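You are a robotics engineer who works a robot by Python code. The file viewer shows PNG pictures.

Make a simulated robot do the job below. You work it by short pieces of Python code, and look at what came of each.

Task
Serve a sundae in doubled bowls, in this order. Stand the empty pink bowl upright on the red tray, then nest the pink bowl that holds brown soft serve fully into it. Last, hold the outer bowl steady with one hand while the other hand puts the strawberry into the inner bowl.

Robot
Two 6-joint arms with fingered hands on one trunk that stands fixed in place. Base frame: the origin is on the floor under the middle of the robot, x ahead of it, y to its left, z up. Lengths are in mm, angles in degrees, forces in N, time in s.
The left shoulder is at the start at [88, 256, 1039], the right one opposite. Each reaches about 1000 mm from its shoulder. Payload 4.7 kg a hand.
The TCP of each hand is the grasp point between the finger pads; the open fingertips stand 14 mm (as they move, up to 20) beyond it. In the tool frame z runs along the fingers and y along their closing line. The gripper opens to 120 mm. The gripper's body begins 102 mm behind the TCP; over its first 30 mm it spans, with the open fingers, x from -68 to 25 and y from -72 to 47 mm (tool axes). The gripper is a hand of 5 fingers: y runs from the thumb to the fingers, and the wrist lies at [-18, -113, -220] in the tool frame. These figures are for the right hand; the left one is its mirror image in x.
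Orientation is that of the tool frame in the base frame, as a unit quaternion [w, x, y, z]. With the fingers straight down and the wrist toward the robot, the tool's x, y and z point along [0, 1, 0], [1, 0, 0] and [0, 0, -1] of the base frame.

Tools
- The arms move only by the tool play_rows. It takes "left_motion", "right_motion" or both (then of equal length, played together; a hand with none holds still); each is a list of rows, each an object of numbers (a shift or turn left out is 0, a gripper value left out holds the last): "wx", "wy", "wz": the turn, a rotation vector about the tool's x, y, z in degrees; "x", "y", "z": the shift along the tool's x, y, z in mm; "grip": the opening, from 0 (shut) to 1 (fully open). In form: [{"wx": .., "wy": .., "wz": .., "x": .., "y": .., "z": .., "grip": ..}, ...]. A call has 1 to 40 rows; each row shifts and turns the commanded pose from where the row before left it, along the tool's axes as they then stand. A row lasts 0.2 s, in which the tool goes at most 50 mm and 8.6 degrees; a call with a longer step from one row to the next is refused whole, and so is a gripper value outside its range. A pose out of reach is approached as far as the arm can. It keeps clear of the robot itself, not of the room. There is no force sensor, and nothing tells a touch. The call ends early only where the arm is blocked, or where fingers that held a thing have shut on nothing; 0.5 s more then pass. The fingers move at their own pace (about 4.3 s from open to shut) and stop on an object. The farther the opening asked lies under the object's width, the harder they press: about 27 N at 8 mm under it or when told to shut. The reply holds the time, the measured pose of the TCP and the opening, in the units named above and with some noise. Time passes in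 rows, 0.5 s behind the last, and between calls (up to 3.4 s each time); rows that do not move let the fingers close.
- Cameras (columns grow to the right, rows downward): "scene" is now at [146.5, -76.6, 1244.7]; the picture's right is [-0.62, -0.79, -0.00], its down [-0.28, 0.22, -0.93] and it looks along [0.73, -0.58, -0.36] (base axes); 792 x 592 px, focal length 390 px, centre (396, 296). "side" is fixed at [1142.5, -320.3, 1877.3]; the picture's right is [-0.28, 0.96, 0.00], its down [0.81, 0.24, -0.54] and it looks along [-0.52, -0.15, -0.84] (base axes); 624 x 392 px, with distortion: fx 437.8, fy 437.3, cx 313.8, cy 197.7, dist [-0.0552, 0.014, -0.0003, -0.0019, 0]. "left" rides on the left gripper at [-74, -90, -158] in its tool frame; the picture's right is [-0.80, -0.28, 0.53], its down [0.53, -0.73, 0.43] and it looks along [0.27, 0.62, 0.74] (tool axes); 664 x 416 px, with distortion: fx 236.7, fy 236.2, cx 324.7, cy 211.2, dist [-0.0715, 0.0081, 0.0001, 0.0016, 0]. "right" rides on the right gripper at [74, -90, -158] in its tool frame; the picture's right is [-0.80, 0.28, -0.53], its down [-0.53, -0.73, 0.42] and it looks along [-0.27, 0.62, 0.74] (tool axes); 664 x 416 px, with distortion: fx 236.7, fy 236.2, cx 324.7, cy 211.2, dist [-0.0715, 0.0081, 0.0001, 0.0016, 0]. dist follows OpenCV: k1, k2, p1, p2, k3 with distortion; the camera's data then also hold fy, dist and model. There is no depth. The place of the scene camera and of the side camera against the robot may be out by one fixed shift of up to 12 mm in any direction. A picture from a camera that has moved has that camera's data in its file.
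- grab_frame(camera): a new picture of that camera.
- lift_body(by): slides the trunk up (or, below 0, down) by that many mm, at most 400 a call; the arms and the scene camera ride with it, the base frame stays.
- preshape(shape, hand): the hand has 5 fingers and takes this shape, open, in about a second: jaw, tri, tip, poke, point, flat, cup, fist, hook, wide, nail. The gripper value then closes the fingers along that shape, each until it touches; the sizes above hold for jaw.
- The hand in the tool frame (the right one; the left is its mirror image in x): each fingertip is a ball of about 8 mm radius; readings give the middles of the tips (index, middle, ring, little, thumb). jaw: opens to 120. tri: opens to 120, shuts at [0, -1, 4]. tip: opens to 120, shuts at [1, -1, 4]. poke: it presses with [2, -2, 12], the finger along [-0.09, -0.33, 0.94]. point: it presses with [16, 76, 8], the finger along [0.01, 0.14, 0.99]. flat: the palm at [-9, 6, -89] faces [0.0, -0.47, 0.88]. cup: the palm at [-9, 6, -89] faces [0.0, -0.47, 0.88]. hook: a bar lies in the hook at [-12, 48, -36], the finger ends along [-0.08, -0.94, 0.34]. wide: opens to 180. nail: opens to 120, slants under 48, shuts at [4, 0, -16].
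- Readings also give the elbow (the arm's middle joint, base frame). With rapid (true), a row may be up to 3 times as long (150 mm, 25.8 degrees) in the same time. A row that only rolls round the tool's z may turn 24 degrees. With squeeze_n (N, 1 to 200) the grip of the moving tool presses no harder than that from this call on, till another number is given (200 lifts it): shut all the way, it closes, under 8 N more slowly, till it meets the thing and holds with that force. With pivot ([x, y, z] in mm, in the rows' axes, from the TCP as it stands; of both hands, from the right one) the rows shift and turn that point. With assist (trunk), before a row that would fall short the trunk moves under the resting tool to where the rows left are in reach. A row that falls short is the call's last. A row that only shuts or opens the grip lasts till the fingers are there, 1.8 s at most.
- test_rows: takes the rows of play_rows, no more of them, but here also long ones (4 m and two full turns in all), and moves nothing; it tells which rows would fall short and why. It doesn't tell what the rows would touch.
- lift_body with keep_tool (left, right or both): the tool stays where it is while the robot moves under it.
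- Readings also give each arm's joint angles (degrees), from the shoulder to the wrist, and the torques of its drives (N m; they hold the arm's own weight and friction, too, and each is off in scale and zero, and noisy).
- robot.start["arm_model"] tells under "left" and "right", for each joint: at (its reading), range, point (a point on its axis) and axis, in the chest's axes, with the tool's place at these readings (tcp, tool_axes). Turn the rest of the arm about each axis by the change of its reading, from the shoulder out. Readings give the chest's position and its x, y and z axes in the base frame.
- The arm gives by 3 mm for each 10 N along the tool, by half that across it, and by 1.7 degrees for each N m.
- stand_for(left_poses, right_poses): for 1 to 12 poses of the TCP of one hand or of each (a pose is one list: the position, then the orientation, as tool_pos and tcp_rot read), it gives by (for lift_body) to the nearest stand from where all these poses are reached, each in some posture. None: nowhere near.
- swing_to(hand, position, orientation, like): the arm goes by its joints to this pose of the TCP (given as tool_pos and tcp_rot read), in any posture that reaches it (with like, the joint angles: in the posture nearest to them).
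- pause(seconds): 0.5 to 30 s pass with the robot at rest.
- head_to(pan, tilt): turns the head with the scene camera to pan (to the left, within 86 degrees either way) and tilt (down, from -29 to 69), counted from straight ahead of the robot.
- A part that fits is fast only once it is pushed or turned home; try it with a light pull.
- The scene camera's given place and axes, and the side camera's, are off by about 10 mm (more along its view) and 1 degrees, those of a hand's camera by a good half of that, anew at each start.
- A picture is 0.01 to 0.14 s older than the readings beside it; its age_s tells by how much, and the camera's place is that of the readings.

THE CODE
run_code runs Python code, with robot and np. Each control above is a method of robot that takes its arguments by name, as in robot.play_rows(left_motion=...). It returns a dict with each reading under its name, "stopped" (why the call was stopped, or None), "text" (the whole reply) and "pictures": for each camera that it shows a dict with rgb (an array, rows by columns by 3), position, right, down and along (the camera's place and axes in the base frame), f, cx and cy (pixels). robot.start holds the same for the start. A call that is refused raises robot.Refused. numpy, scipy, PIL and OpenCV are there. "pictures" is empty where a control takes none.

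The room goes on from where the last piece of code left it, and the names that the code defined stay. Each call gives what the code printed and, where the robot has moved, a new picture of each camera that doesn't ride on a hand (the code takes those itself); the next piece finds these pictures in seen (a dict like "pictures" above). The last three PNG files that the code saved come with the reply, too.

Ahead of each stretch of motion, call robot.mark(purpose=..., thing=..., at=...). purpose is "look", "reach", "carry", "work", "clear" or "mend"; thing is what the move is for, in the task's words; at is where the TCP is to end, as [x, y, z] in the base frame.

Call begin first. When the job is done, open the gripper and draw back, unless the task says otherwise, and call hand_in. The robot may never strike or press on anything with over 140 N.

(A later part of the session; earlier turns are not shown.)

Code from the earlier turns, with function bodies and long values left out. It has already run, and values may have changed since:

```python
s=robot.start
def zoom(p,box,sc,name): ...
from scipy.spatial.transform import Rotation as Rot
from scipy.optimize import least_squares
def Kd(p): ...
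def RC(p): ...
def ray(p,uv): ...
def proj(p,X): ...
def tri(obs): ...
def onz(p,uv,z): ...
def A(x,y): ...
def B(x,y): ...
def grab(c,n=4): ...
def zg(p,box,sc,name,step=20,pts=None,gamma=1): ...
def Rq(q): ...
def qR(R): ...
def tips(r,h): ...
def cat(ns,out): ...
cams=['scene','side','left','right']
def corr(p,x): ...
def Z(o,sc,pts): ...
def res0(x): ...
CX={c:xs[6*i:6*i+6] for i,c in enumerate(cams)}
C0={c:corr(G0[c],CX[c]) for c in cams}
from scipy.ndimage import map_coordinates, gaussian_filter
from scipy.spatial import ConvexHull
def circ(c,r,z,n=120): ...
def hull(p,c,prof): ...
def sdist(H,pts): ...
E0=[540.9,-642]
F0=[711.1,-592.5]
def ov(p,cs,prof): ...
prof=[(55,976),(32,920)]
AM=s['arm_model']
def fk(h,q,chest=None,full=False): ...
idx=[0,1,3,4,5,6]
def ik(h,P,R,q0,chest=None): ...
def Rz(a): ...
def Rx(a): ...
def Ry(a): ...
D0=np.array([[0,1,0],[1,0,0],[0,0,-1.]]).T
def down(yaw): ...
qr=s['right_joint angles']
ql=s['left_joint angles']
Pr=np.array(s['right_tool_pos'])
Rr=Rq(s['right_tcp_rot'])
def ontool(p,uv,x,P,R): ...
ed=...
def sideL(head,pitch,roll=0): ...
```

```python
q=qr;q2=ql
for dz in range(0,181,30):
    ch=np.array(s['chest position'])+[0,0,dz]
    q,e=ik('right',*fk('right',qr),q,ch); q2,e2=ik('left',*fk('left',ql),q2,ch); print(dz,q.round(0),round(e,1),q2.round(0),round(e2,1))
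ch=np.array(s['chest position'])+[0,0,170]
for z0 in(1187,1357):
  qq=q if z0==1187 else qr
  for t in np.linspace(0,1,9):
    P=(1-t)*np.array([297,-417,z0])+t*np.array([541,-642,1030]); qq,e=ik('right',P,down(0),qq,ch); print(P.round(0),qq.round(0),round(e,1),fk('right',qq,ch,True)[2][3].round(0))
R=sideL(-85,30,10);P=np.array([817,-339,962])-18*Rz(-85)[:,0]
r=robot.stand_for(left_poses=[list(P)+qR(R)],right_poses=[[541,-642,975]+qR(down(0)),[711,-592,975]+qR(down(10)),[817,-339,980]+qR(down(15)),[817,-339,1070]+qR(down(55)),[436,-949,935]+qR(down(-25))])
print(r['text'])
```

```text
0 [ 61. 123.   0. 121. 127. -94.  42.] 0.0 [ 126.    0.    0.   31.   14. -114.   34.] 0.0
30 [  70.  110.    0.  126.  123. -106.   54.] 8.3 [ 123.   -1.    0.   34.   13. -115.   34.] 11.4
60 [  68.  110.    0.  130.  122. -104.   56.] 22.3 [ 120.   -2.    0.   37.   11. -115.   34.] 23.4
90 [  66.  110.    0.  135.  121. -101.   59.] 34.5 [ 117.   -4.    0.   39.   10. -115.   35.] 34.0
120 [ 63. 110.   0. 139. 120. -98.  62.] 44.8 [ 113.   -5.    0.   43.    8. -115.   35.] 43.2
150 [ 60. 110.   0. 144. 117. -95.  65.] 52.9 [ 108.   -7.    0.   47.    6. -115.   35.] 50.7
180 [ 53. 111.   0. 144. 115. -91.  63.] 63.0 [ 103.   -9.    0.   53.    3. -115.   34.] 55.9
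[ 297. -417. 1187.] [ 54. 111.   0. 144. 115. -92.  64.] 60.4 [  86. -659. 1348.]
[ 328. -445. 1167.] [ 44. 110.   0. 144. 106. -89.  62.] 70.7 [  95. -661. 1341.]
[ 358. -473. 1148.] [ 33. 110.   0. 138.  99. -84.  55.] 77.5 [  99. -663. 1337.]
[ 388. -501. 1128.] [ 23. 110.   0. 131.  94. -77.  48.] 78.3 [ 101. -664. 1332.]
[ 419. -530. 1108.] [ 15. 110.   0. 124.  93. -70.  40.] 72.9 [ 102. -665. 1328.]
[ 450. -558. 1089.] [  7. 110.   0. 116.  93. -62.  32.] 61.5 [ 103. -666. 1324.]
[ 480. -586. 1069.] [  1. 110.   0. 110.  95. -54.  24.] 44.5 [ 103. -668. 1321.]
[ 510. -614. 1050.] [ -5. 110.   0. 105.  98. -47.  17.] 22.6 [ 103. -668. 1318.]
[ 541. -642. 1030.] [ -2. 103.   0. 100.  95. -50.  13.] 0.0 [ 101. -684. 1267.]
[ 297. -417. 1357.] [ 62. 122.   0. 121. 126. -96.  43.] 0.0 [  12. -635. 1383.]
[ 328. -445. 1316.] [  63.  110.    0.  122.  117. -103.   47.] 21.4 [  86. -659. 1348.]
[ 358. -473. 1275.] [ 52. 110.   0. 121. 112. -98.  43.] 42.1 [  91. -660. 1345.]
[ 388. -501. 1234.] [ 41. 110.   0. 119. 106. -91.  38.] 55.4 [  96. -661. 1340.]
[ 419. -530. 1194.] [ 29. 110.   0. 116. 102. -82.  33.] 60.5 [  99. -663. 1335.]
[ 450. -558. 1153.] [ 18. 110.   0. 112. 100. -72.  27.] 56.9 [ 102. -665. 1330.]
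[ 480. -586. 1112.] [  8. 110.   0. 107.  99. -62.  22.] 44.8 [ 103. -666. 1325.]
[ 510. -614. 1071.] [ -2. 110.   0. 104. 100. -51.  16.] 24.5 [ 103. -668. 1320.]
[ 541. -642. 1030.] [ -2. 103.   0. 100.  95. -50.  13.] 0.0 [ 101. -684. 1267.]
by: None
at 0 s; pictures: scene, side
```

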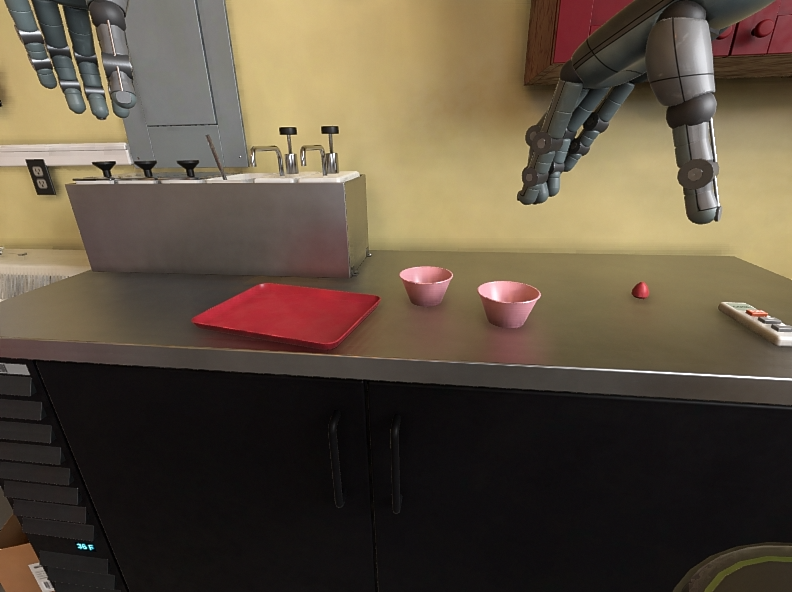

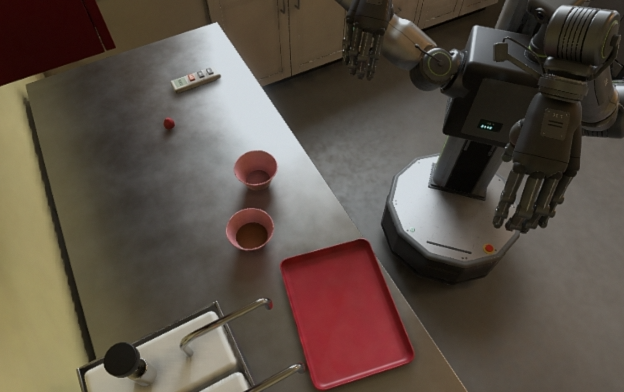

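```python
def pose(P,R): return [float(v) for v in P]+qR(R)
def sf(l=None,r=None):
    kw={}
    if l: kw['left_poses']=l
    if r: kw['right_poses']=r
    try: return robot.stand_for(**kw)['text']
    except robot.Refused as e: return 'REF '+str(e)
for nm,P,y in(('E',[541,-642,975],0),('E',[541,-642,975],-25),('E',[541,-642,975],25),('F',[711,-592,975],10),('T',[817,-339,980],15),('Tu',[817,-339,1070],55),('Tu',[817,-339,1070],15),('S',[436,-949,935],-25),('S',[436,-949,935],-10)):
    print(nm,y,sf(r=[pose(P,down(y))]))
for T in([817,-339],[830,-310],[850,-300]):
  for hd in(-75,-85,-95,-105):
    R=sideL(hd,30,10);P=np.r_[T,962]-18*Rz(hd)[:,0]
    q,e=ik('left',P,R,[65,-18,0,40,30,-35,35],ch)
    print(T,hd,sf(l=[pose(P,R)]),q.round(0),round(e,1))
```

```text
E 0 by: 0.0
E -25 by: 0.0
E 25 by: 0.0
F 10 by: 100.0
T 15 by: 100.0
Tu 55 by: 200.0
Tu 15 by: 200.0
S -25 by: 100.0
S -10 by: None
[817, -339] -75 by: 0.0 [ 62. -23.   0.  48.   2. -34.  58.] 6.3
[817, -339] -85 by: 0.0 [ 65. -19.   0.  42.  24. -33.  39.] 0.0
[817, -339] -95 by: None [ 74. -15.   0.  26.  55. -32.  12.] 0.0
[817, -339] -105 by: None [ 82. -13.   0.  10.  79. -37. -12.] 20.1
[830, -310] -75 by: 0.0 [ 60. -21.   0.  52.   4. -36.  56.] 0.0
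[830, -310] -85 by: 0.0 [ 64. -17.   0.  45.  27. -35.  36.] 0.0
[830, -310] -95 by: None [ 72. -13.   0.  28.  56. -35.  11.] 0.0
[830, -310] -105 by: None [ 81. -10.   0.  10.  80. -39. -14.] 19.0
[850, -300] -75 by: 0.0 [ 63. -19.   0.  47.   8. -33.  55.] 0.0
[850, -300] -85 by: None [ 68. -15.   0.  38.  34. -32.  32.] 0.0
[850, -300] -95 by: None [ 81. -11.   0.  10.  76. -31.  -7.] 3.0
[850, -300] -105 by: None [ 81.  -9.   0.  10.  80. -39. -14.] 30.6
at 0 s; pictures: scene, side
```

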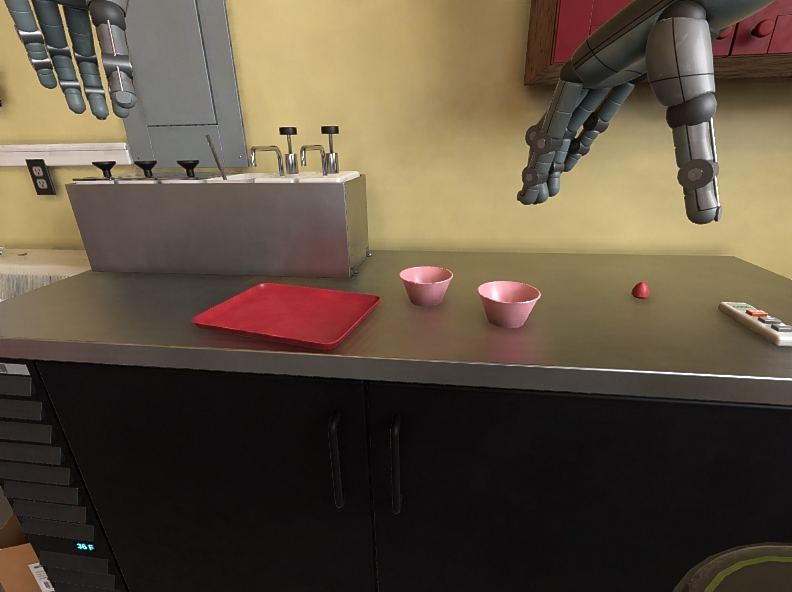

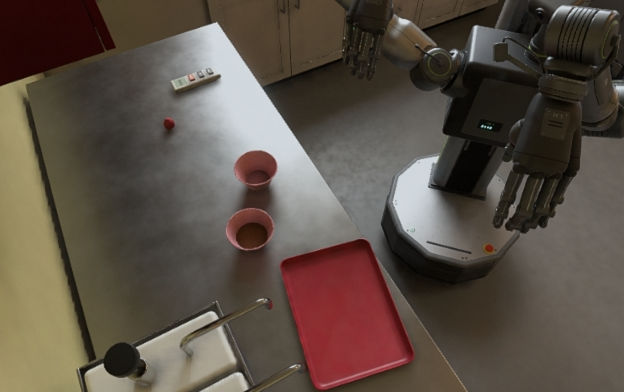

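```python
ch=np.array(s['chest position'])+[0,0,190]
for T in([820,-322],[822,-315]):
  for hd in(-72,-76,-80,-84):
    R=sideL(hd,30,10);P=np.r_[T,962]-18*Rz(hd)[:,0]
    q,e=ik('left',P,R,[65,-18,0,40,30,-35,35],ch)
    print(T,hd,sf(l=[pose(P,R)],r=[pose([541,-642,975],down(0)),pose([711,-592,975],down(10)),pose(T+[1070],down(15)),pose(T+[1070],down(50)),pose([436,-949,935],down(-30))]),q.round(0),round(e,1))
for y in(-40,-25,-10,0,10,25,40):
    for z in(1040,975):
        q,e=ik('right',np.array([541,-642,z]),down(y),[10,90,0,100,90,-60,0],ch); print('E',y,z,q.round(0),round(e,1))
for y in(-60,-45,-30,-15,0):
    for z in(1030,935):
        q,e=ik('right',np.array([436,-949,z]),down(y),[10,90,0,60,90,-60,0],ch); print('S',y,z,q.round(0),round(e,1))
qg,e=ik('right',np.array([541,-642,1030]),down(25),[10,90,0,100,90,-60,0],ch)
for t in np.linspace(0,1,9):
    q=(1-t)*np.array(qr)+t*qg;P,R,pts=fk('right',q,ch,True);print(P.round(0),R[:,2],pts[3].round(0))
```

```text
[820, -322] -72 by: None [ 59. -23.   0.  50.  -1. -33.  60.] 9.9
[820, -322] -76 by: None [ 59. -23.   0.  50.   4. -34.  54.] 0.0
[820, -322] -80 by: None [ 60. -21.   0.  48.  14. -33.  46.] 0.0
[820, -322] -84 by: 100.0 [ 62. -19.   0.  44.  24. -33.  37.] 0.0
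[822, -315] -72 by: None [ 58. -23.   0.  51.  -2. -34.  60.] 6.5
[822, -315] -76 by: None [ 58. -22.   0.  51.   5. -34.  53.] 0.0
[822, -315] -80 by: None [ 60. -20.   0.  49.  15. -34.  45.] 0.0
[822, -315] -84 by: 100.0 [ 62. -19.   0.  45.  25. -34.  37.] 0.0
E -40 1040 [ 14.  87.   0. 111.  59. -86.  63.] 0.0
E -40 975 [ 10.  81.   0. 111.  52. -85.  62.] 0.0
E -25 1040 [  6.  95.   0. 108.  69. -68.  49.] 0.0
E -25 975 [  4.  87.   0. 109.  61. -69.  49.] 0.0
E -10 1040 [ -1. 101.   0. 104.  83. -53.  30.] 0.0
E -10 975 [ -0.  90.   0. 105.  73. -57.  30.] 0.0
E 0 1040 [ -1. 101.   0. 101.  93. -50.  13.] 0.0
E 0 975 [ -1.  91.   0. 102.  82. -53.  15.] 0.0
E 10 1040 [  1.  98.   0.  97. 100. -53.  -3.] 0.0
E 10 975 [  1.  90.   0.  98.  91. -54.  -2.] 0.0
E 25 1040 [  8.  92.   0.  91. 107. -64. -24.] 0.0
E 25 975 [  5.  86.   0.  91. 101. -61. -25.] 0.0
E 40 1040 [ 16.  86.   0.  84. 109. -77. -41.] 0.0
E 40 975 [ 12.  81.   0.  84. 106. -73. -43.] 0.0
S -60 1030 [-14. 103.   0.  67.  83. -53.  43.] 0.0
S -60 935 [ -8.  90.   0.  68.  68. -55.  45.] 0.0
S -45 1030 [-21. 105.   0.  63. 103. -44.  18.] 0.0
S -45 935 [-10.  91.   0.  64.  83. -47.  22.] 0.0
S -30 1030 [-13. 100.   0.  57. 111. -49.  -9.] 0.0
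S -30 935 [ -8.  90.   0.  57.  98. -47.  -7.] 0.0
S -15 1030 [  1.  94.   0.  47. 111. -61. -32.] 0.0
S -15 935 [  0.  87.   0.  47. 107. -56. -34.] 0.0
S 0 1030 [ 21.  88.   0.  31. 102. -78. -55.] 0.0
S 0 935 [ 15.  83.   0.  31. 105. -71. -59.] 0.0
[ 295. -414. 1378.] [ 0. -0. -1.] [   3. -630. 1408.]
[ 342. -426. 1367.] [-0.02  0.01 -1.  ] [  36. -640. 1401.]
[ 388. -443. 1347.] [-0.02  0.03 -1.  ] [  65. -649. 1387.]
[ 433. -465. 1318.] [-0.02  0.04 -1.  ] [  90. -659. 1367.]
[ 473. -492. 1278.] [-0.02  0.06 -1.  ] [ 110. -668. 1341.]
[ 507. -523. 1229.] [-0.01  0.06 -1.  ] [ 123. -676. 1311.]
[ 531. -560. 1170.] [-0.    0.05 -1.  ] [ 130. -683. 1278.]
[ 543. -599. 1103.] [ 0.    0.03 -1.  ] [ 129. -689. 1244.]
[ 541. -642. 1030.] [-0. -0. -1.] [ 121. -692. 1209.]
at 0 s; pictures: scene, side
```

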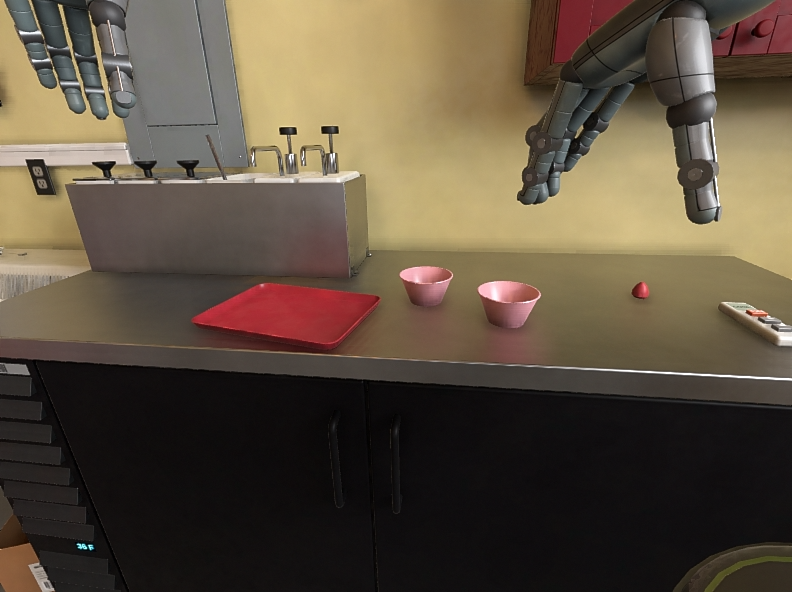

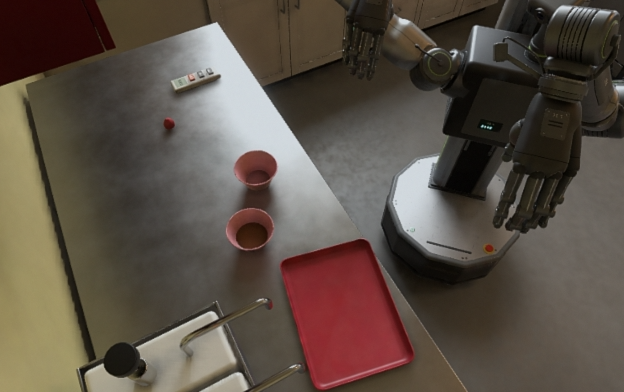

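```python
E=np.array([540.9,-642.]);F=np.array([711.1,-592.5]);T=np.array([820.,-325.]);YAW=22
def tcpfor(c,z,yaw): return np.r_[c,z]+down(yaw)@np.array([2.,0,0])
def show(r,hs=('left','right')):
    print('t',r['clock'],'stopped',r['stopped'],'chest',r['chest position'])
    for h in hs:
        print(h,r[h+'_tool_pos'],r[h+'_tcp_rot'],'w',r[h+'_width'],r[h+'_shape'],'\n  tips',r[h+'_fingertips'],'\n  q',r[h+'_joint angles'],'tq',r[h+'_joint torques'])
robot.mark(purpose='reach',thing='empty pink bowl',at=[float(v) for v in tcpfor(E,975,YAW)])
r=robot.lift_body(by=160);show(r)
qg,e=ik('right',tcpfor(E,1025,YAW),down(YAW),[10,90,0,100,90,-60,0],r['chest position']);print(qg,e)
r=robot.swing_to(hand='right',position=[float(v) for v in tcpfor(E,1025,YAW)],orientation=qR(down(YAW)),like=[float(v) for v in qg]);show(r)
print(r['text'][:300])
G1={c:grab(c) for c in cams};C1={c:corr(G1[c],CX[c]) for c in cams};r1=r
prof=[(55.3,976),(33,920)]
zg(C1['right'],(150,100,500,416),4,'a.png',pts=np.vstack([ov(C1['right'],[E,F],prof),proj(C1['right'],tips(r,'right'))]))
u=proj(C1['scene'],np.r_[E,990])[0].astype(int)
zg(C1['scene'],(u[0]-110,u[1]-60,u[0]+70,u[1]+60),7,'b.png',pts=np.vstack([ov(C1['scene'],[E,F],prof),proj(C1['scene'],tips(r,'right'))]))
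```

```text
t 2.6 stopped None chest [2.6, -3.2, 1164.4]
left [662.9, -125.7, 1436.4] [0.0, 0.707, 0.707, 0.0] w 119.5 jaw 
  tips [[-7.0, 68.4, 3.9], [12.9, 67.4, 5.0], [32.6, 69.0, -0.5], [50.8, 67.1, -21.9], [0.2, -69.0, 2.5]] 
  q [125.9, 0.4, 0.0, 31.2, 13.6, -114.4, 33.4] tq [22.89, 18.41, -0.01, 6.06, -0.11, 1.0, -0.16]
right [297.4, -417.7, 1345.9] [-0.002, 0.707, 0.707, 0.0] w 119.5 jaw 
  tips [[7.0, 68.0, 3.9], [-12.7, 67.6, 5.3], [-33.0, 68.5, 0.2], [-51.7, 66.9, -21.6], [-0.1, -68.4, 3.3]] 
  q [60.9, 123.2, 0.0, 120.7, 126.9, -94.5, 42.2] tq [1.2, 8.56, -0.35, -6.33, -0.88, 1.03, -0.09]
[  7.37  94.57   0.    92.12 106.93 -61.72 -20.  ] 9.979115291304812e-12
t 7.2 stopped None chest [5.2, -3.6, 1164.2]
left [663.4, -125.9, 1436.6] [0.0, 0.707, 0.707, 0.0] w 119.5 jaw 
  tips [[-7.0, 68.4, 3.9], [12.9, 67.4, 5.0], [32.6, 69.0, -0.5], [50.8, 67.1, -21.9], [0.2, -69.0, 2.5]] 
  q [125.9, 0.5, 0.0, 31.6, 13.6, -114.6, 33.5] tq [22.65, 17.88, 0.07, 5.96, -0.18, 0.95, -0.15]
right [540.5, -638.5, 1024.2] [-0.003, 0.557, 0.83, 0.001] w 119.5 jaw 
  tips [[7.0, 68.0, 3.9], [-12.7, 67.6, 5.3], [-33.0, 68.5, 0.2], [-51.7, 66.9, -21.6], [-0.1, -68.4, 3.3]] 
  q [5.5, 96.7, 0.0, 93.0, 109.2, -59.6, -20.4] tq [10.24, 25.28, -0.17, -0.75, 0.55, 1.22, -0.1]
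clock: 7.2
left_tool_pos: [663.4, -125.9, 1436.6]
left_tcp_rot: [0.0, 0.707, 0.707, 0.0]
left_width: 119.5
left_shape: jaw
left_fingertips: [[-7.0, 68.4, 3.9], [12.9, 67.4, 5.0], [32.6, 69.0, -0.5], [50.8, 67.1, -21.9], [0.2, -69.0, 2.5]]
left_joint angles: [125.9, 0.5, 0.0, 31.6, 13.6, -114.6, 33.5
at 7 s; pictures: scene, side, a.png, b.png
```

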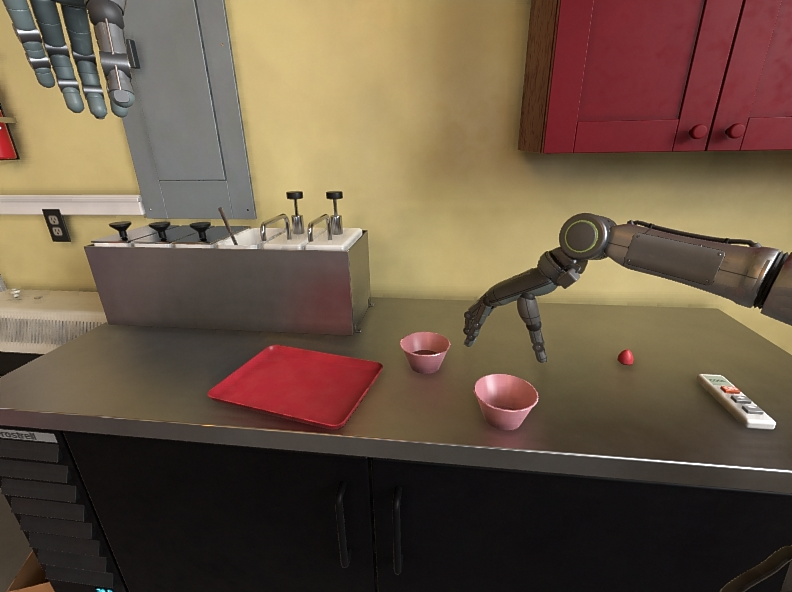

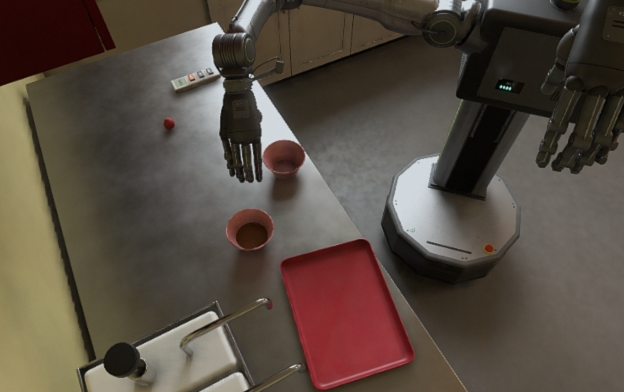

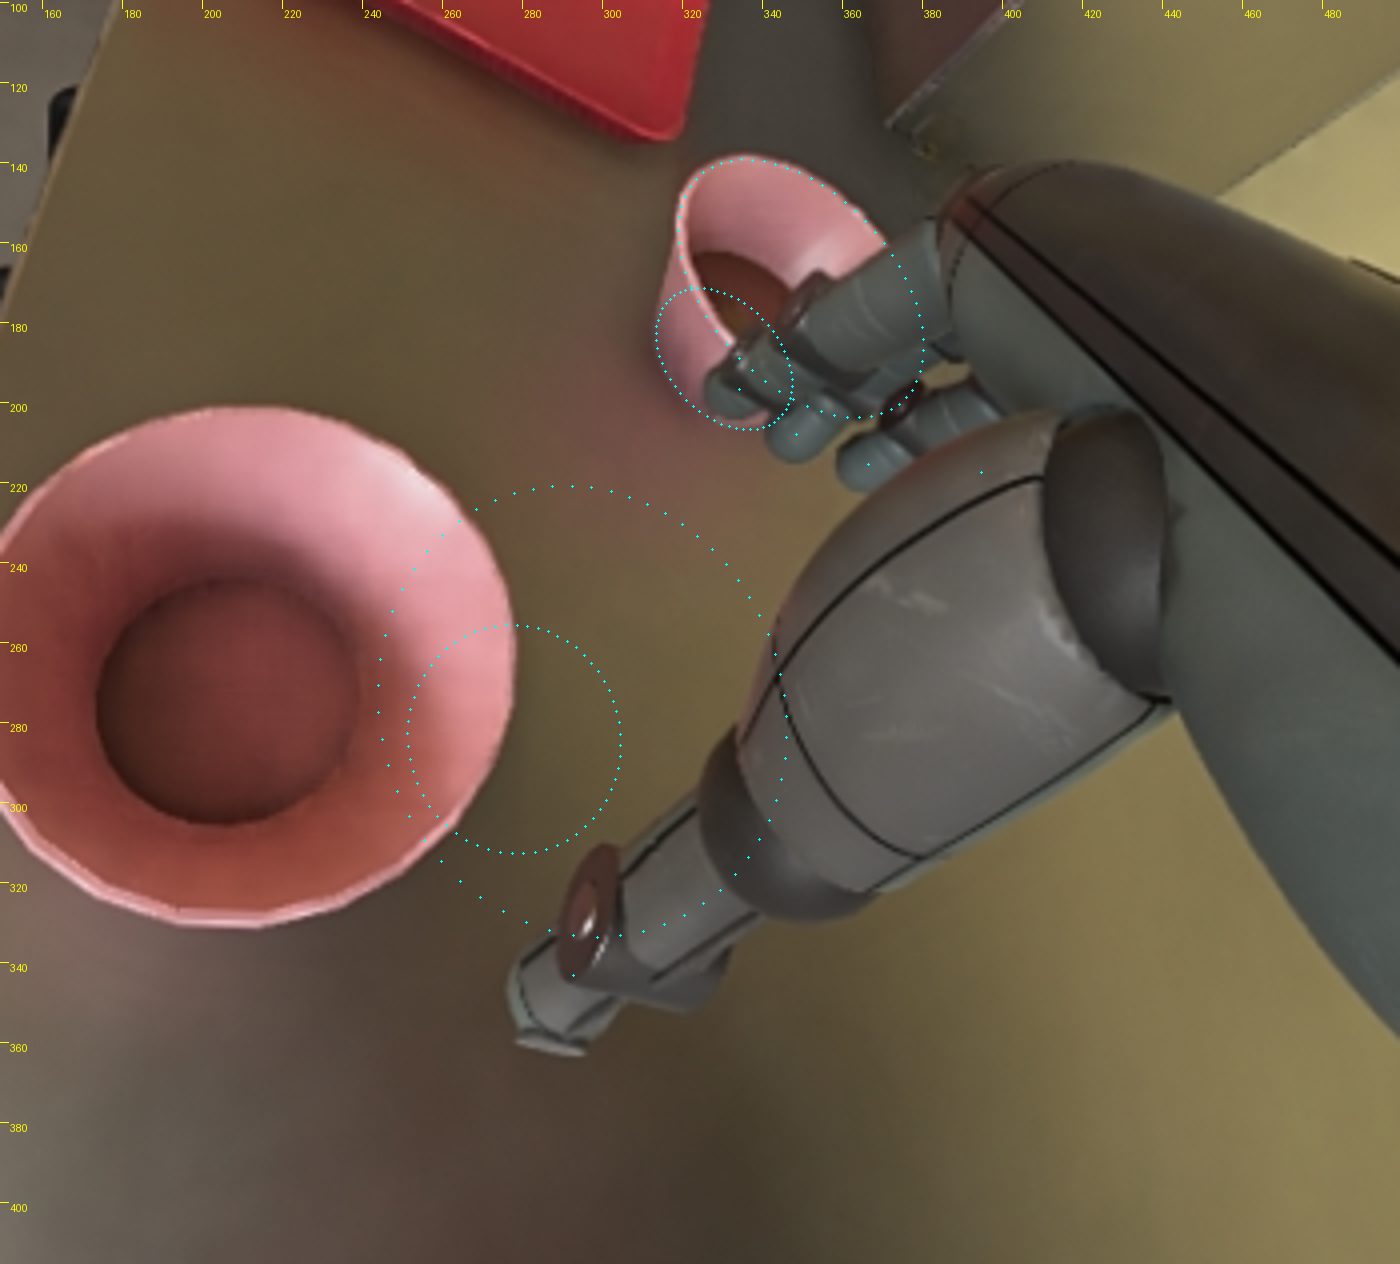

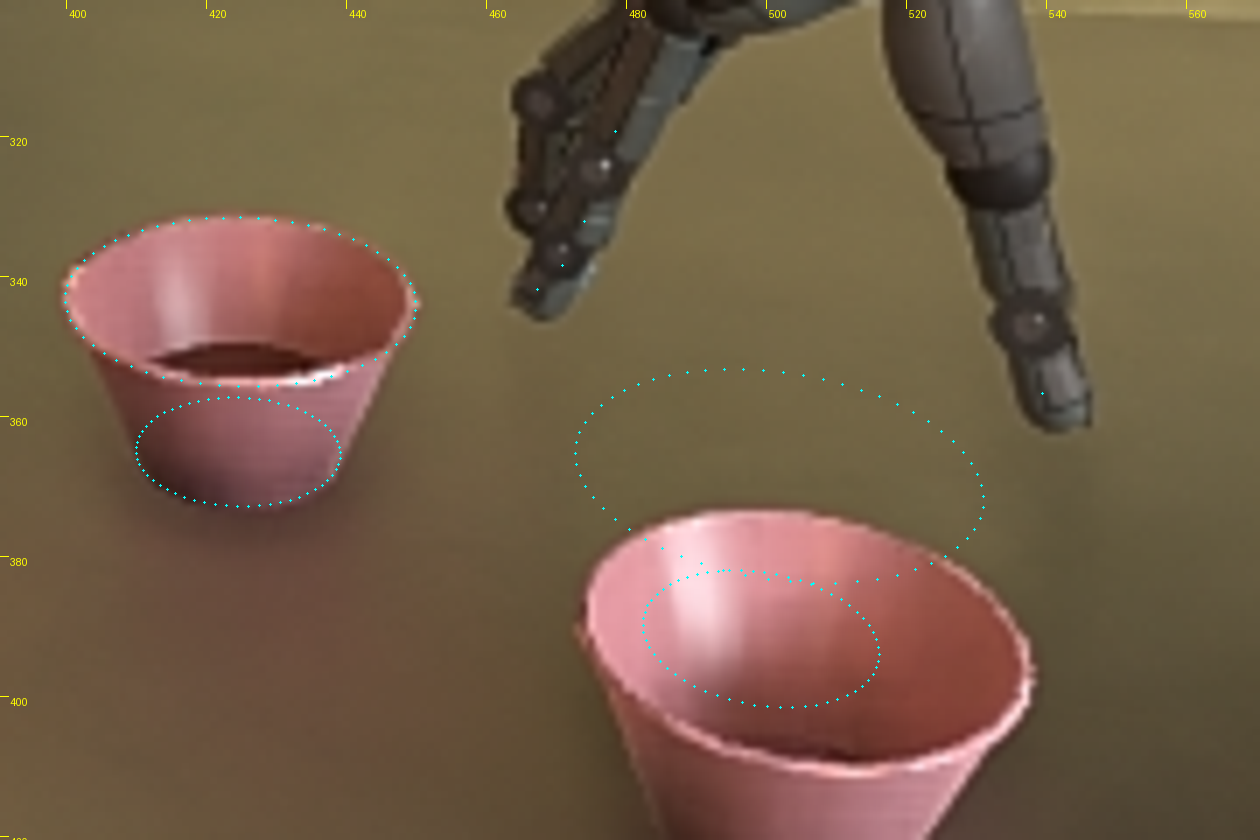

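```python
def edgepts(p,c,prof,search=4,mask=None,step=2.0,thr=6):
    H=hull(p,c,prof); Hc=np.vstack([H,H[:1]]); d=np.r_[0,np.cumsum(np.linalg.norm(np.diff(Hc,axis=0),axis=1))]
    t=np.arange(0,d[-1],step); Q=np.c_[np.interp(t,d,Hc[:,0]),np.interp(t,d,Hc[:,1])]
    Tn=np.roll(Q,-1,0)-np.roll(Q,1,0); N=np.c_[Tn[:,1],-Tn[:,0]];N/=np.linalg.norm(N,axis=1)[:,None]
    im=p['rgb'].astype(float); ss=np.arange(-search,search+.01,.25); out=[]
    h,w=im.shape[:2]
    for q,n in zip(Q,N):
        if not(3<q[0]<w-4 and 3<q[1]<h-4): continue
        if mask is not None and not mask(q): continue
        L=q+ss[:,None]*n; v=np.stack([map_coordinates(im[...,k],[L[:,1],L[:,0]],order=1) for k in range(3)],1)
        g=np.linalg.norm(gaussian_filter(np.gradient(v,axis=0),(2,0),mode='nearest'),axis=1)*4; k=np.argmax(g)
        if g[k]>thr and 1<k<len(ss)-2 and v[max(k-8,0),0]-v[max(k-8,0),1]>22: out.append(L[k])
    return np.array(out)
def fitbowl(ps,c,z0=920,freez=False,searches=(6,3,2),masks=None,Hh=56.3):
    x=np.r_[c,z0].astype(float)
    for se in searches:
        pr=lambda z:[(55.3,z+Hh+.5),(55.3,z+Hh-1.2),(33,z)]
        Es=[edgepts(p,x[:2],pr(x[2]),se,None if masks is None else masks[i]) for i,p in enumerate(ps)]
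        def f(y):
            return np.concatenate([sdist(hull(p,y[:2],pr(y[2])),e) for p,e in zip(ps,Es) if len(e)]+[[(y[2]-z0)*(.01 if freez else 100)]])
        so=least_squares(f,x,loss='soft_l1',f_scale=.4,diff_step=1e-4);x=so.x
    return x,[len(e) for e in Es],float(np.median(np.abs(so.fun)))
e0=onz(C1['side'],(283.5,157),976);print(e0)
for cs in(['right'],['scene'],['side']):
    print(cs,fitbowl([C1[c] for c in cs],e0[:2]),fitbowl([C1[c] for c in cs],F))
print(fitbowl([C1['right']],e0[:2],freez=True))
xe=fitbowl([C1[c] for c in('right','scene','side')],e0[:2],freez=True);print(xe)
print(fitbowl([C1[c] for c in('right','scene','side')],F,freez=True))
now=corr(grab('right'),CX['right']);print('now',fitbowl([now],e0[:2]))
zg(now,(120,170,320,350),6,'a.png',pts=ov(now,[xe[0][:2]],prof))
```

```text
[ 490.51 -583.84  976.  ]
['right'] (array([ 488.24, -583.01,  920.  ]), [213], 0.24793775718404099) (array([ 711.47, -591.23,  920.  ]), [63], 0.2433487461154631)
['scene'] (array([ 487.22, -584.19,  920.  ]), [84], 0.2585966234325171) (array([ 710.34, -591.91,  920.  ]), [67], 0.38041751399558116)
['side'] (array([ 488.13, -585.95,  920.  ]), [48], 0.41687447124836224) (array([ 712.68, -593.97,  920.  ]), [46], 0.44936959753531996)
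(array([ 488.25, -582.99,  919.75]), [212], 0.24696049600707257)
(array([ 488.19, -583.07,  919.95]), [213, 82, 42], 0.2534579304109827)
(array([ 710.79, -591.44,  920.28]), [63, 67, 48], 0.3159121490776686)
now (array([ 488.24, -583.01,  920.  ]), [213], 0.24750125806043666)
at 7 s; pictures: a.png
```

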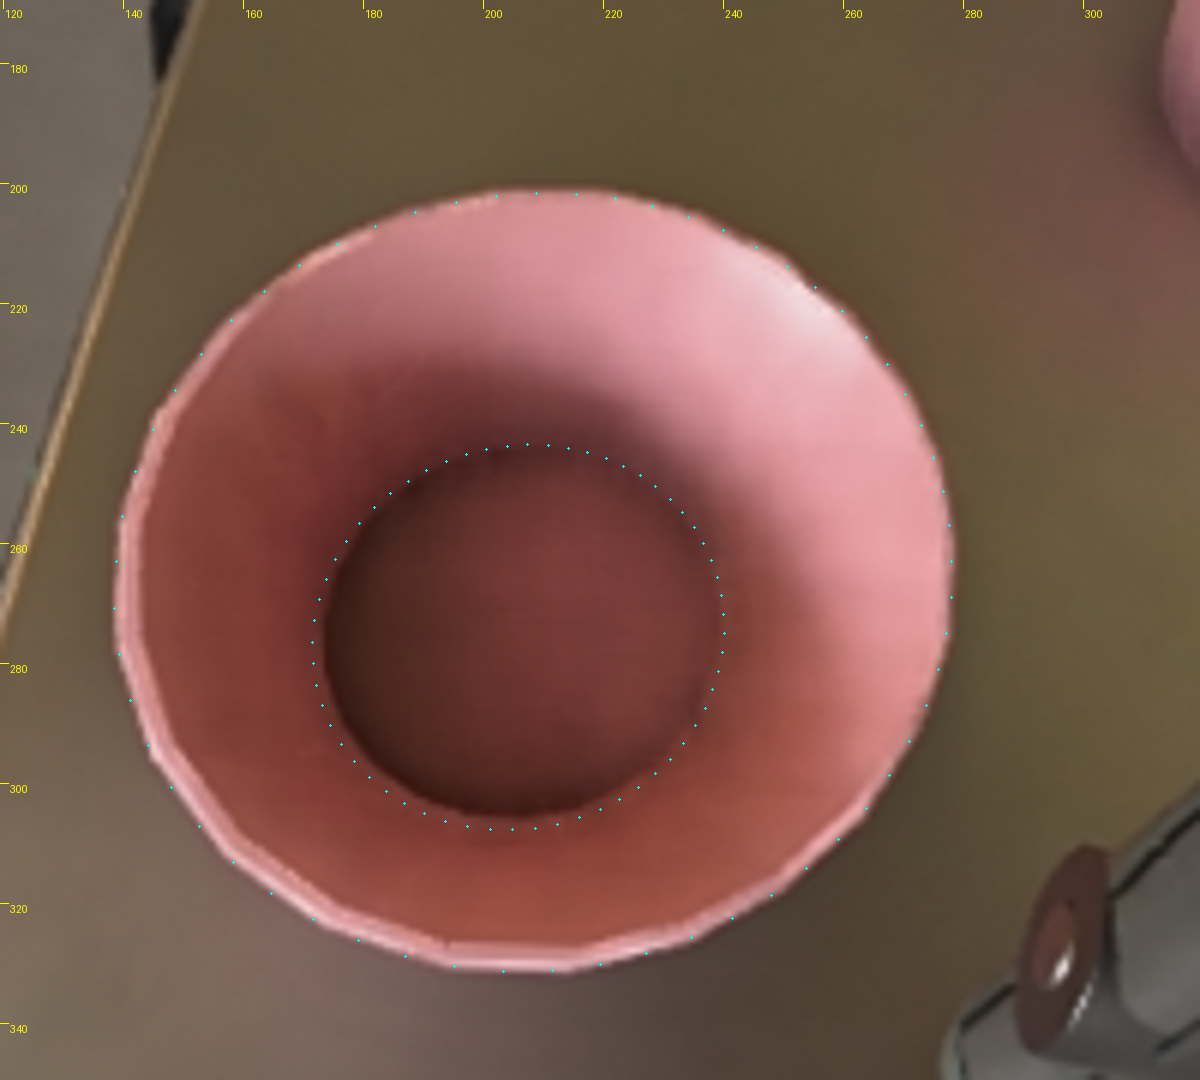

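```python
from scipy.spatial.transform import Slerp
from scipy.interpolate import BSpline
E=np.array([487.8,-584.2]);F=np.array([711.0,-592.3])
CMD={'right':(tcpfor([540.9,-642.],1025,YAW),down(YAW)),'left':(np.array([663.4,-125.9,1436.5]),down(0))}
def curve(ctrl,n=400):
    ctrl=np.array(ctrl,float);k=min(2,len(ctrl)-1)
    kn=np.r_[[0]*k,np.linspace(0,1,len(ctrl)-k+1),[1]*k]; return BSpline(kn,ctrl,k)(np.linspace(0,1,n))
def prof_s(n,a=.3,b=.35):
    t=(np.arange(2000)+.5)/2000; v=np.minimum(np.sin(np.pi/2*np.clip(t/a,0,1)),np.sin(np.pi/2*np.clip((1-t)/b,0,1)))
    S=np.r_[0,np.cumsum(v)]/v.sum(); return np.interp(np.arange(1,n+1)/n,np.linspace(0,1,2001),S)
def path(h,ctrl,Rend,n,a=.3,b=.35,rot=(0,1),start=None):
    P0_,R0=CMD[h] if start is None else start
    C=curve([P0_]+list(ctrl)); d=np.r_[0,np.cumsum(np.linalg.norm(np.diff(C,axis=0),axis=1))]; S=prof_s(n,a,b)
    Ps=np.stack([np.interp(S*d[-1],d,C[:,k]) for k in range(3)],1)
    sl=Slerp([0,1],Rot.from_matrix([R0,Rend])); u=np.clip((S-rot[0])/(rot[1]-rot[0]),0,1)
    return [(p,sl(x).as_matrix()) for p,x in zip(Ps,u)]
def rows(h,poses,grips=None,start=None):
    P,R=CMD[h] if start is None else start;out=[]
    for i,(p,r) in enumerate(poses):
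        d=R.T@(p-P);w=np.degrees(Rot.from_matrix(R.T@r).as_rotvec())
        row={k:round(float(v),3) for k,v in zip(('x','y','z','wx','wy','wz'),np.r_[d,w])}
        if grips is not None and grips[i] is not None: row['grip']=float(grips[i])
        out.append(row);P,R=p,r
    return out
def chk(h,poses,r,every=3):
    q=r[h+'_joint angles'];rw=rows(h,poses)
    print('max step',max(np.linalg.norm([x['x'],x['y'],x['z']]) for x in rw).round(1),max(np.linalg.norm([x['wx'],x['wy'],x['wz']]) for x in rw).round(1))
    for i,(p,R) in enumerate(poses):
        q,e=ik(h,p,R,q,r['chest position'])
        if i%every==0 or e>.5 or i==len(poses)-1: print(i,p.round(0),q.round(0),round(e,1),fk(h,q,r['chest position'],True)[2][3].round(0))
    print(robot.test_rows(**{h+'_motion':rw})['text'][:400])
def go(h,poses,grips=None,**kw):
    r=robot.play_rows(**{h+'_motion':rows(h,poses,grips)},**kw)
    if r['stopped'] is None: CMD[h]=poses[-1]
    else: CMD[h]=(np.array(r[h+'_tool_pos']),Rq(r[h+'_tcp_rot']));print(r['text'])
    show(r,(h,));print('  err',(np.array(r[h+'_tool_pos'])-poses[-1][0]).round(1),np.degrees(Rot.from_matrix(Rq(r[h+'_tcp_rot'])@poses[-1][1].T).as_rotvec()).round(2));return r
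def mark(p,t,at): robot.mark(purpose=p,thing=t,at=[round(float(v),1) for v in at])
pa=path('right',[tcpfor(E,1025,YAW),tcpfor(E,998,YAW)],down(YAW),6)
chk('right',pa+[(tcpfor(E,975,YAW),down(YAW))],r,1)
```

```text
max step 23.0 0.0
0 [ 535. -634. 1025.] [  3.  98.   0.  94. 111. -57. -20.] 0.0 [ 109. -690. 1229.]
1 [ 522. -621. 1024.] [-11. 110.   0.  97. 125. -43. -27.] 1.7 [ 104. -670. 1306.]
2 [ 509. -606. 1022.] [-10. 110.   0. 100. 123. -43. -24.] 12.0 [ 104. -670. 1306.]
3 [ 497. -593. 1016.] [-10. 110.   0. 102. 121. -43. -20.] 20.8 [ 104. -670. 1306.]
4 [ 488. -583. 1005.] [-12. 110.   0. 105. 118. -41. -18.] 25.0 [ 104. -671. 1305.]
5 [ 487. -582.  998.] [-13. 110.   0. 105. 118. -39. -18.] 24.2 [ 104. -671. 1305.]
6 [ 487. -582.  975.] [-17. 110.   0. 107. 118. -35. -19.] 18.4 [ 103. -671. 1303.]
right hand would fall short: row 3, 4, 5 (row 3: the arm can't take that pose from this posture; short by 21.0 mm and 0.0 degrees; the last pose is in reach with the trunk moved by 100.0 mm; with assist the robot looks for a place from which the rows are in reach)
right fingertips at the last pose, as now bent (base frame): [[548.0, -550.0, 971.0], [555.0, -569.0, 970.0], [564.0, -587.0, 975.0], [
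at 7 s; pictures: scene, side
```

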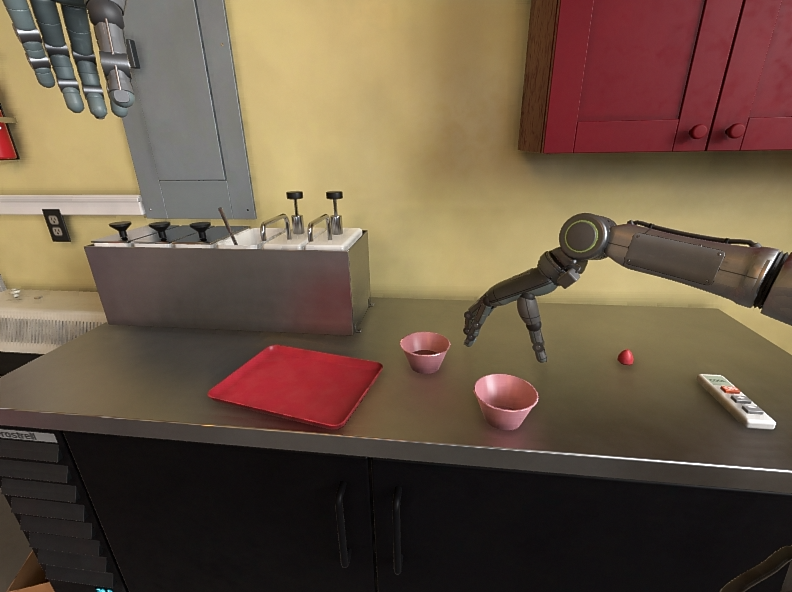

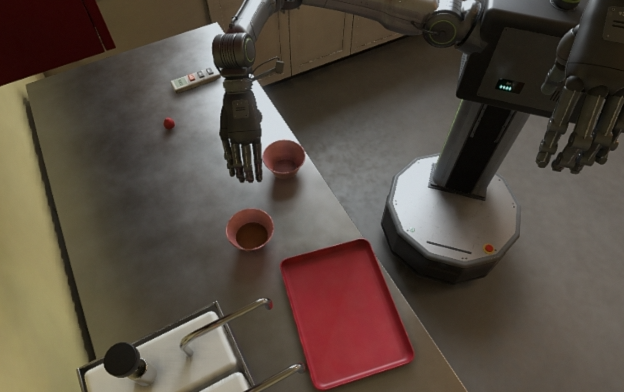

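```python
for y in(45,50,55,60,65,70):
    for z in(1030,1000,975):
        q,e=ik('right',tcpfor(E,z,y),down(y),[10,90,0,100,110,-70,-40],r['chest position']); print(y,z,q.round(0),round(e,1))
YE=58
pa=path('right',[tcpfor(E,1025,YE),tcpfor(E,998,YE)],down(YE),8,rot=(0,.95))
chk('right',pa+[(tcpfor(E,975,YE),down(YE))],r,1)
```

```text
45 1030 [-10. 110.   0.  98. 139. -53. -54.] 6.5
45 1000 [-14. 110.   0.  99. 140. -48. -56.] 1.4
45 975 [ -8. 101.   0. 100. 127. -53. -49.] 0.0
50 1030 [ -9. 109.   0.  97. 140. -56. -59.] 0.0
50 1000 [ -4. 101.   0.  98. 129. -60. -52.] 0.0
50 975 [ -3.  97.   0.  98. 124. -60. -51.] 0.0
55 1030 [  3.  99.   0.  95. 129. -68. -54.] 0.0
55 1000 [  2.  96.   0.  96. 125. -67. -54.] 0.0
55 975 [  2.  93.   0.  97. 122. -67. -54.] 0.0
60 1030 [  8.  95.   0.  94. 126. -76. -56.] 0.0
60 1000 [  6.  92.   0.  94. 123. -74. -57.] 0.0
60 975 [  5.  90.   0.  95. 121. -73. -57.] 0.0
65 1030 [ 12.  91.   0.  92. 124. -82. -59.] 0.0
65 1000 [ 10.  89.   0.  92. 122. -80. -60.] 0.0
65 975 [  9.  87.   0.  93. 120. -79. -60.] 0.0
70 1030 [ 16.  88.   0.  90. 122. -88. -61.] 0.0
70 1000 [ 13.  86.   0.  91. 120. -86. -63.] 0.0
70 975 [ 12.  85.   0.  91. 118. -85. -64.] 0.0
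max step 23.0 6.2
0 [ 537. -637. 1025.] [  5.  96.   0.  93. 110. -60. -23.] 0.0 [ 114. -691. 1214.]
1 [ 529. -628. 1025.] [  4.  97.   0.  93. 114. -60. -29.] 0.0 [ 111. -690. 1221.]
2 [ 519. -617. 1024.] [  3.  98.   0.  93. 119. -61. -36.] 0.0 [ 109. -690. 1227.]
3 [ 509. -607. 1022.] [  2.  99.   0.  94. 123. -62. -42.] 0.0 [ 108. -690. 1229.]
4 [ 499. -597. 1018.] [  2.  98.   0.  95. 125. -65. -48.] 0.0 [ 108. -690. 1226.]
5 [ 490. -588. 1011.] [  3.  96.   0.  95. 125. -68. -53.] 0.0 [ 110. -691. 1214.]
6 [ 486. -583. 1002.] [  5.  94.   0.  95. 124. -72. -55.] 0.0 [ 115. -693. 1196.]
7 [ 486. -583.  998.] [  5.  94.   0.  95. 124. -71. -56.] 0.0 [ 114. -693. 1193.]
8 [ 486. -583.  975.] [  4.  91.   0.  95. 121. -71. -56.] 0.0 [ 114. -694. 1174.]
every row is in reach
right fingertips at the last pose, as now bent (base frame): [[516.0, -522.0, 971.0], [533.0, -532.0, 970.0], [551.0, -542.0, 975.0], [565.0, -553.0, 997.0], [450.0, -642.0, 972.0]]
at 7 s; pictures: scene, side
```

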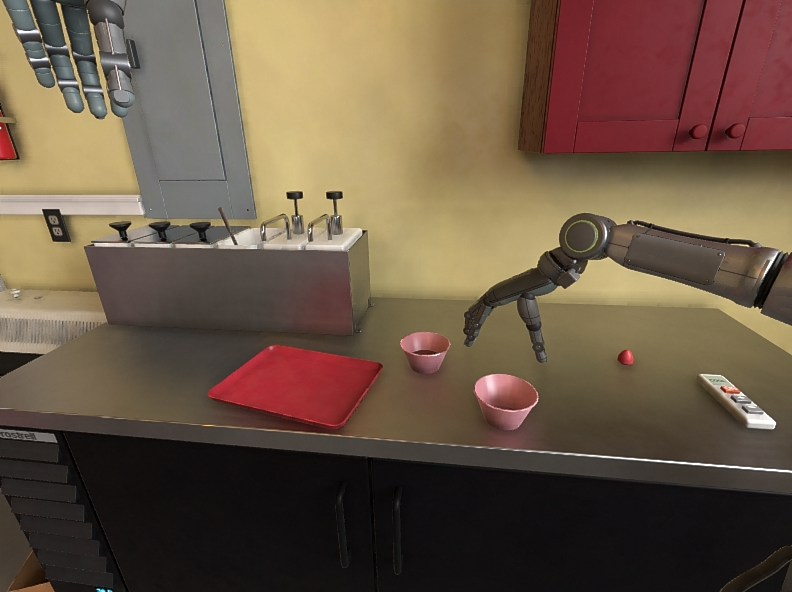

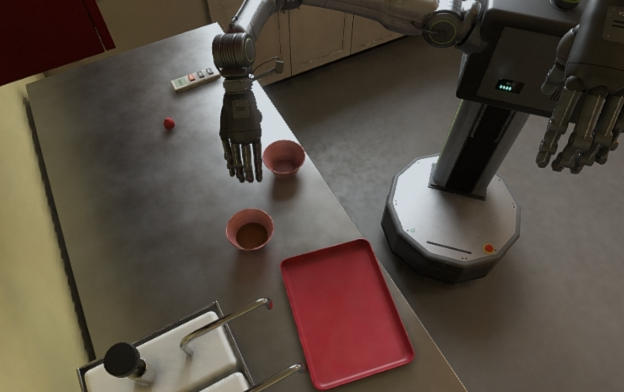

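```python
mark('reach','empty pink bowl',tcpfor(E,975,YE))
r=go('right',pa)
def look(cs=cams,n=2): return {c:corr(grab(c,n),CX[c]) for c in cs}
def views(C,bowls,r,h='right',cen=None):
    def pts(p): return np.vstack([ov(p,[b[:2]],[(55.3,b[2]+56),(33,b[2])]) for b in bowls]+[proj(p,tips(r,h))])
    zg(C[h],(170,120,470,400),4,'a.png',pts=pts(C[h]),gamma=.8)
    c=np.array(bowls[0])+[0,0,50] if cen is None else cen
    u=proj(C['scene'],c)[0].astype(int);zg(C['scene'],(u[0]-55,u[1]-55,u[0]+55,u[1]+45),8,'c1.png',pts=pts(C['scene']),gamma=.8)
    u=proj(C['side'],c)[0].astype(int);zg(C['side'],(u[0]-45,u[1]-50,u[0]+45,u[1]+50),8,'c2.png',pts=pts(C['side']),gamma=.7)
    cat(['c1.png','c2.png'],'b.png')
C2=look();r2=r
for c in('right','scene','side'): print(c,fitbowl([C2[c]],E,searches=(4,2,2)))
views(C2,[np.r_[E,920]],r)
```

```text
t 9.3 stopped None chest [5.2, -3.6, 1164.2]
right [486.0, -583.4, 996.6] [0.0, 0.276, 0.961, 0.001] w 119.5 jaw 
  tips [[7.0, 68.0, 3.9], [-12.7, 67.6, 5.3], [-33.0, 68.5, 0.2], [-51.7, 66.9, -21.6], [-0.1, -68.4, 3.3]] 
  q [3.3, 95.0, 0.0, 95.8, 125.1, -69.9, -56.0] tq [10.22, 24.18, -0.37, -0.74, 1.06, 0.6, -0.02]
  err [-0.1 -0.3 -1.4] [ 0.11 -0.03 -0.05]
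right (array([ 488.42, -583.96,  920.  ]), [111], 0.25242742898562465)
scene (array([ 487.01, -583.08,  920.  ]), [77], 0.25204636003273184)
side (array([ 486.89, -584.33,  920.  ]), [19], 0.01443505726533413)
at 9 s; pictures: scene, side, a.png, b.png
```

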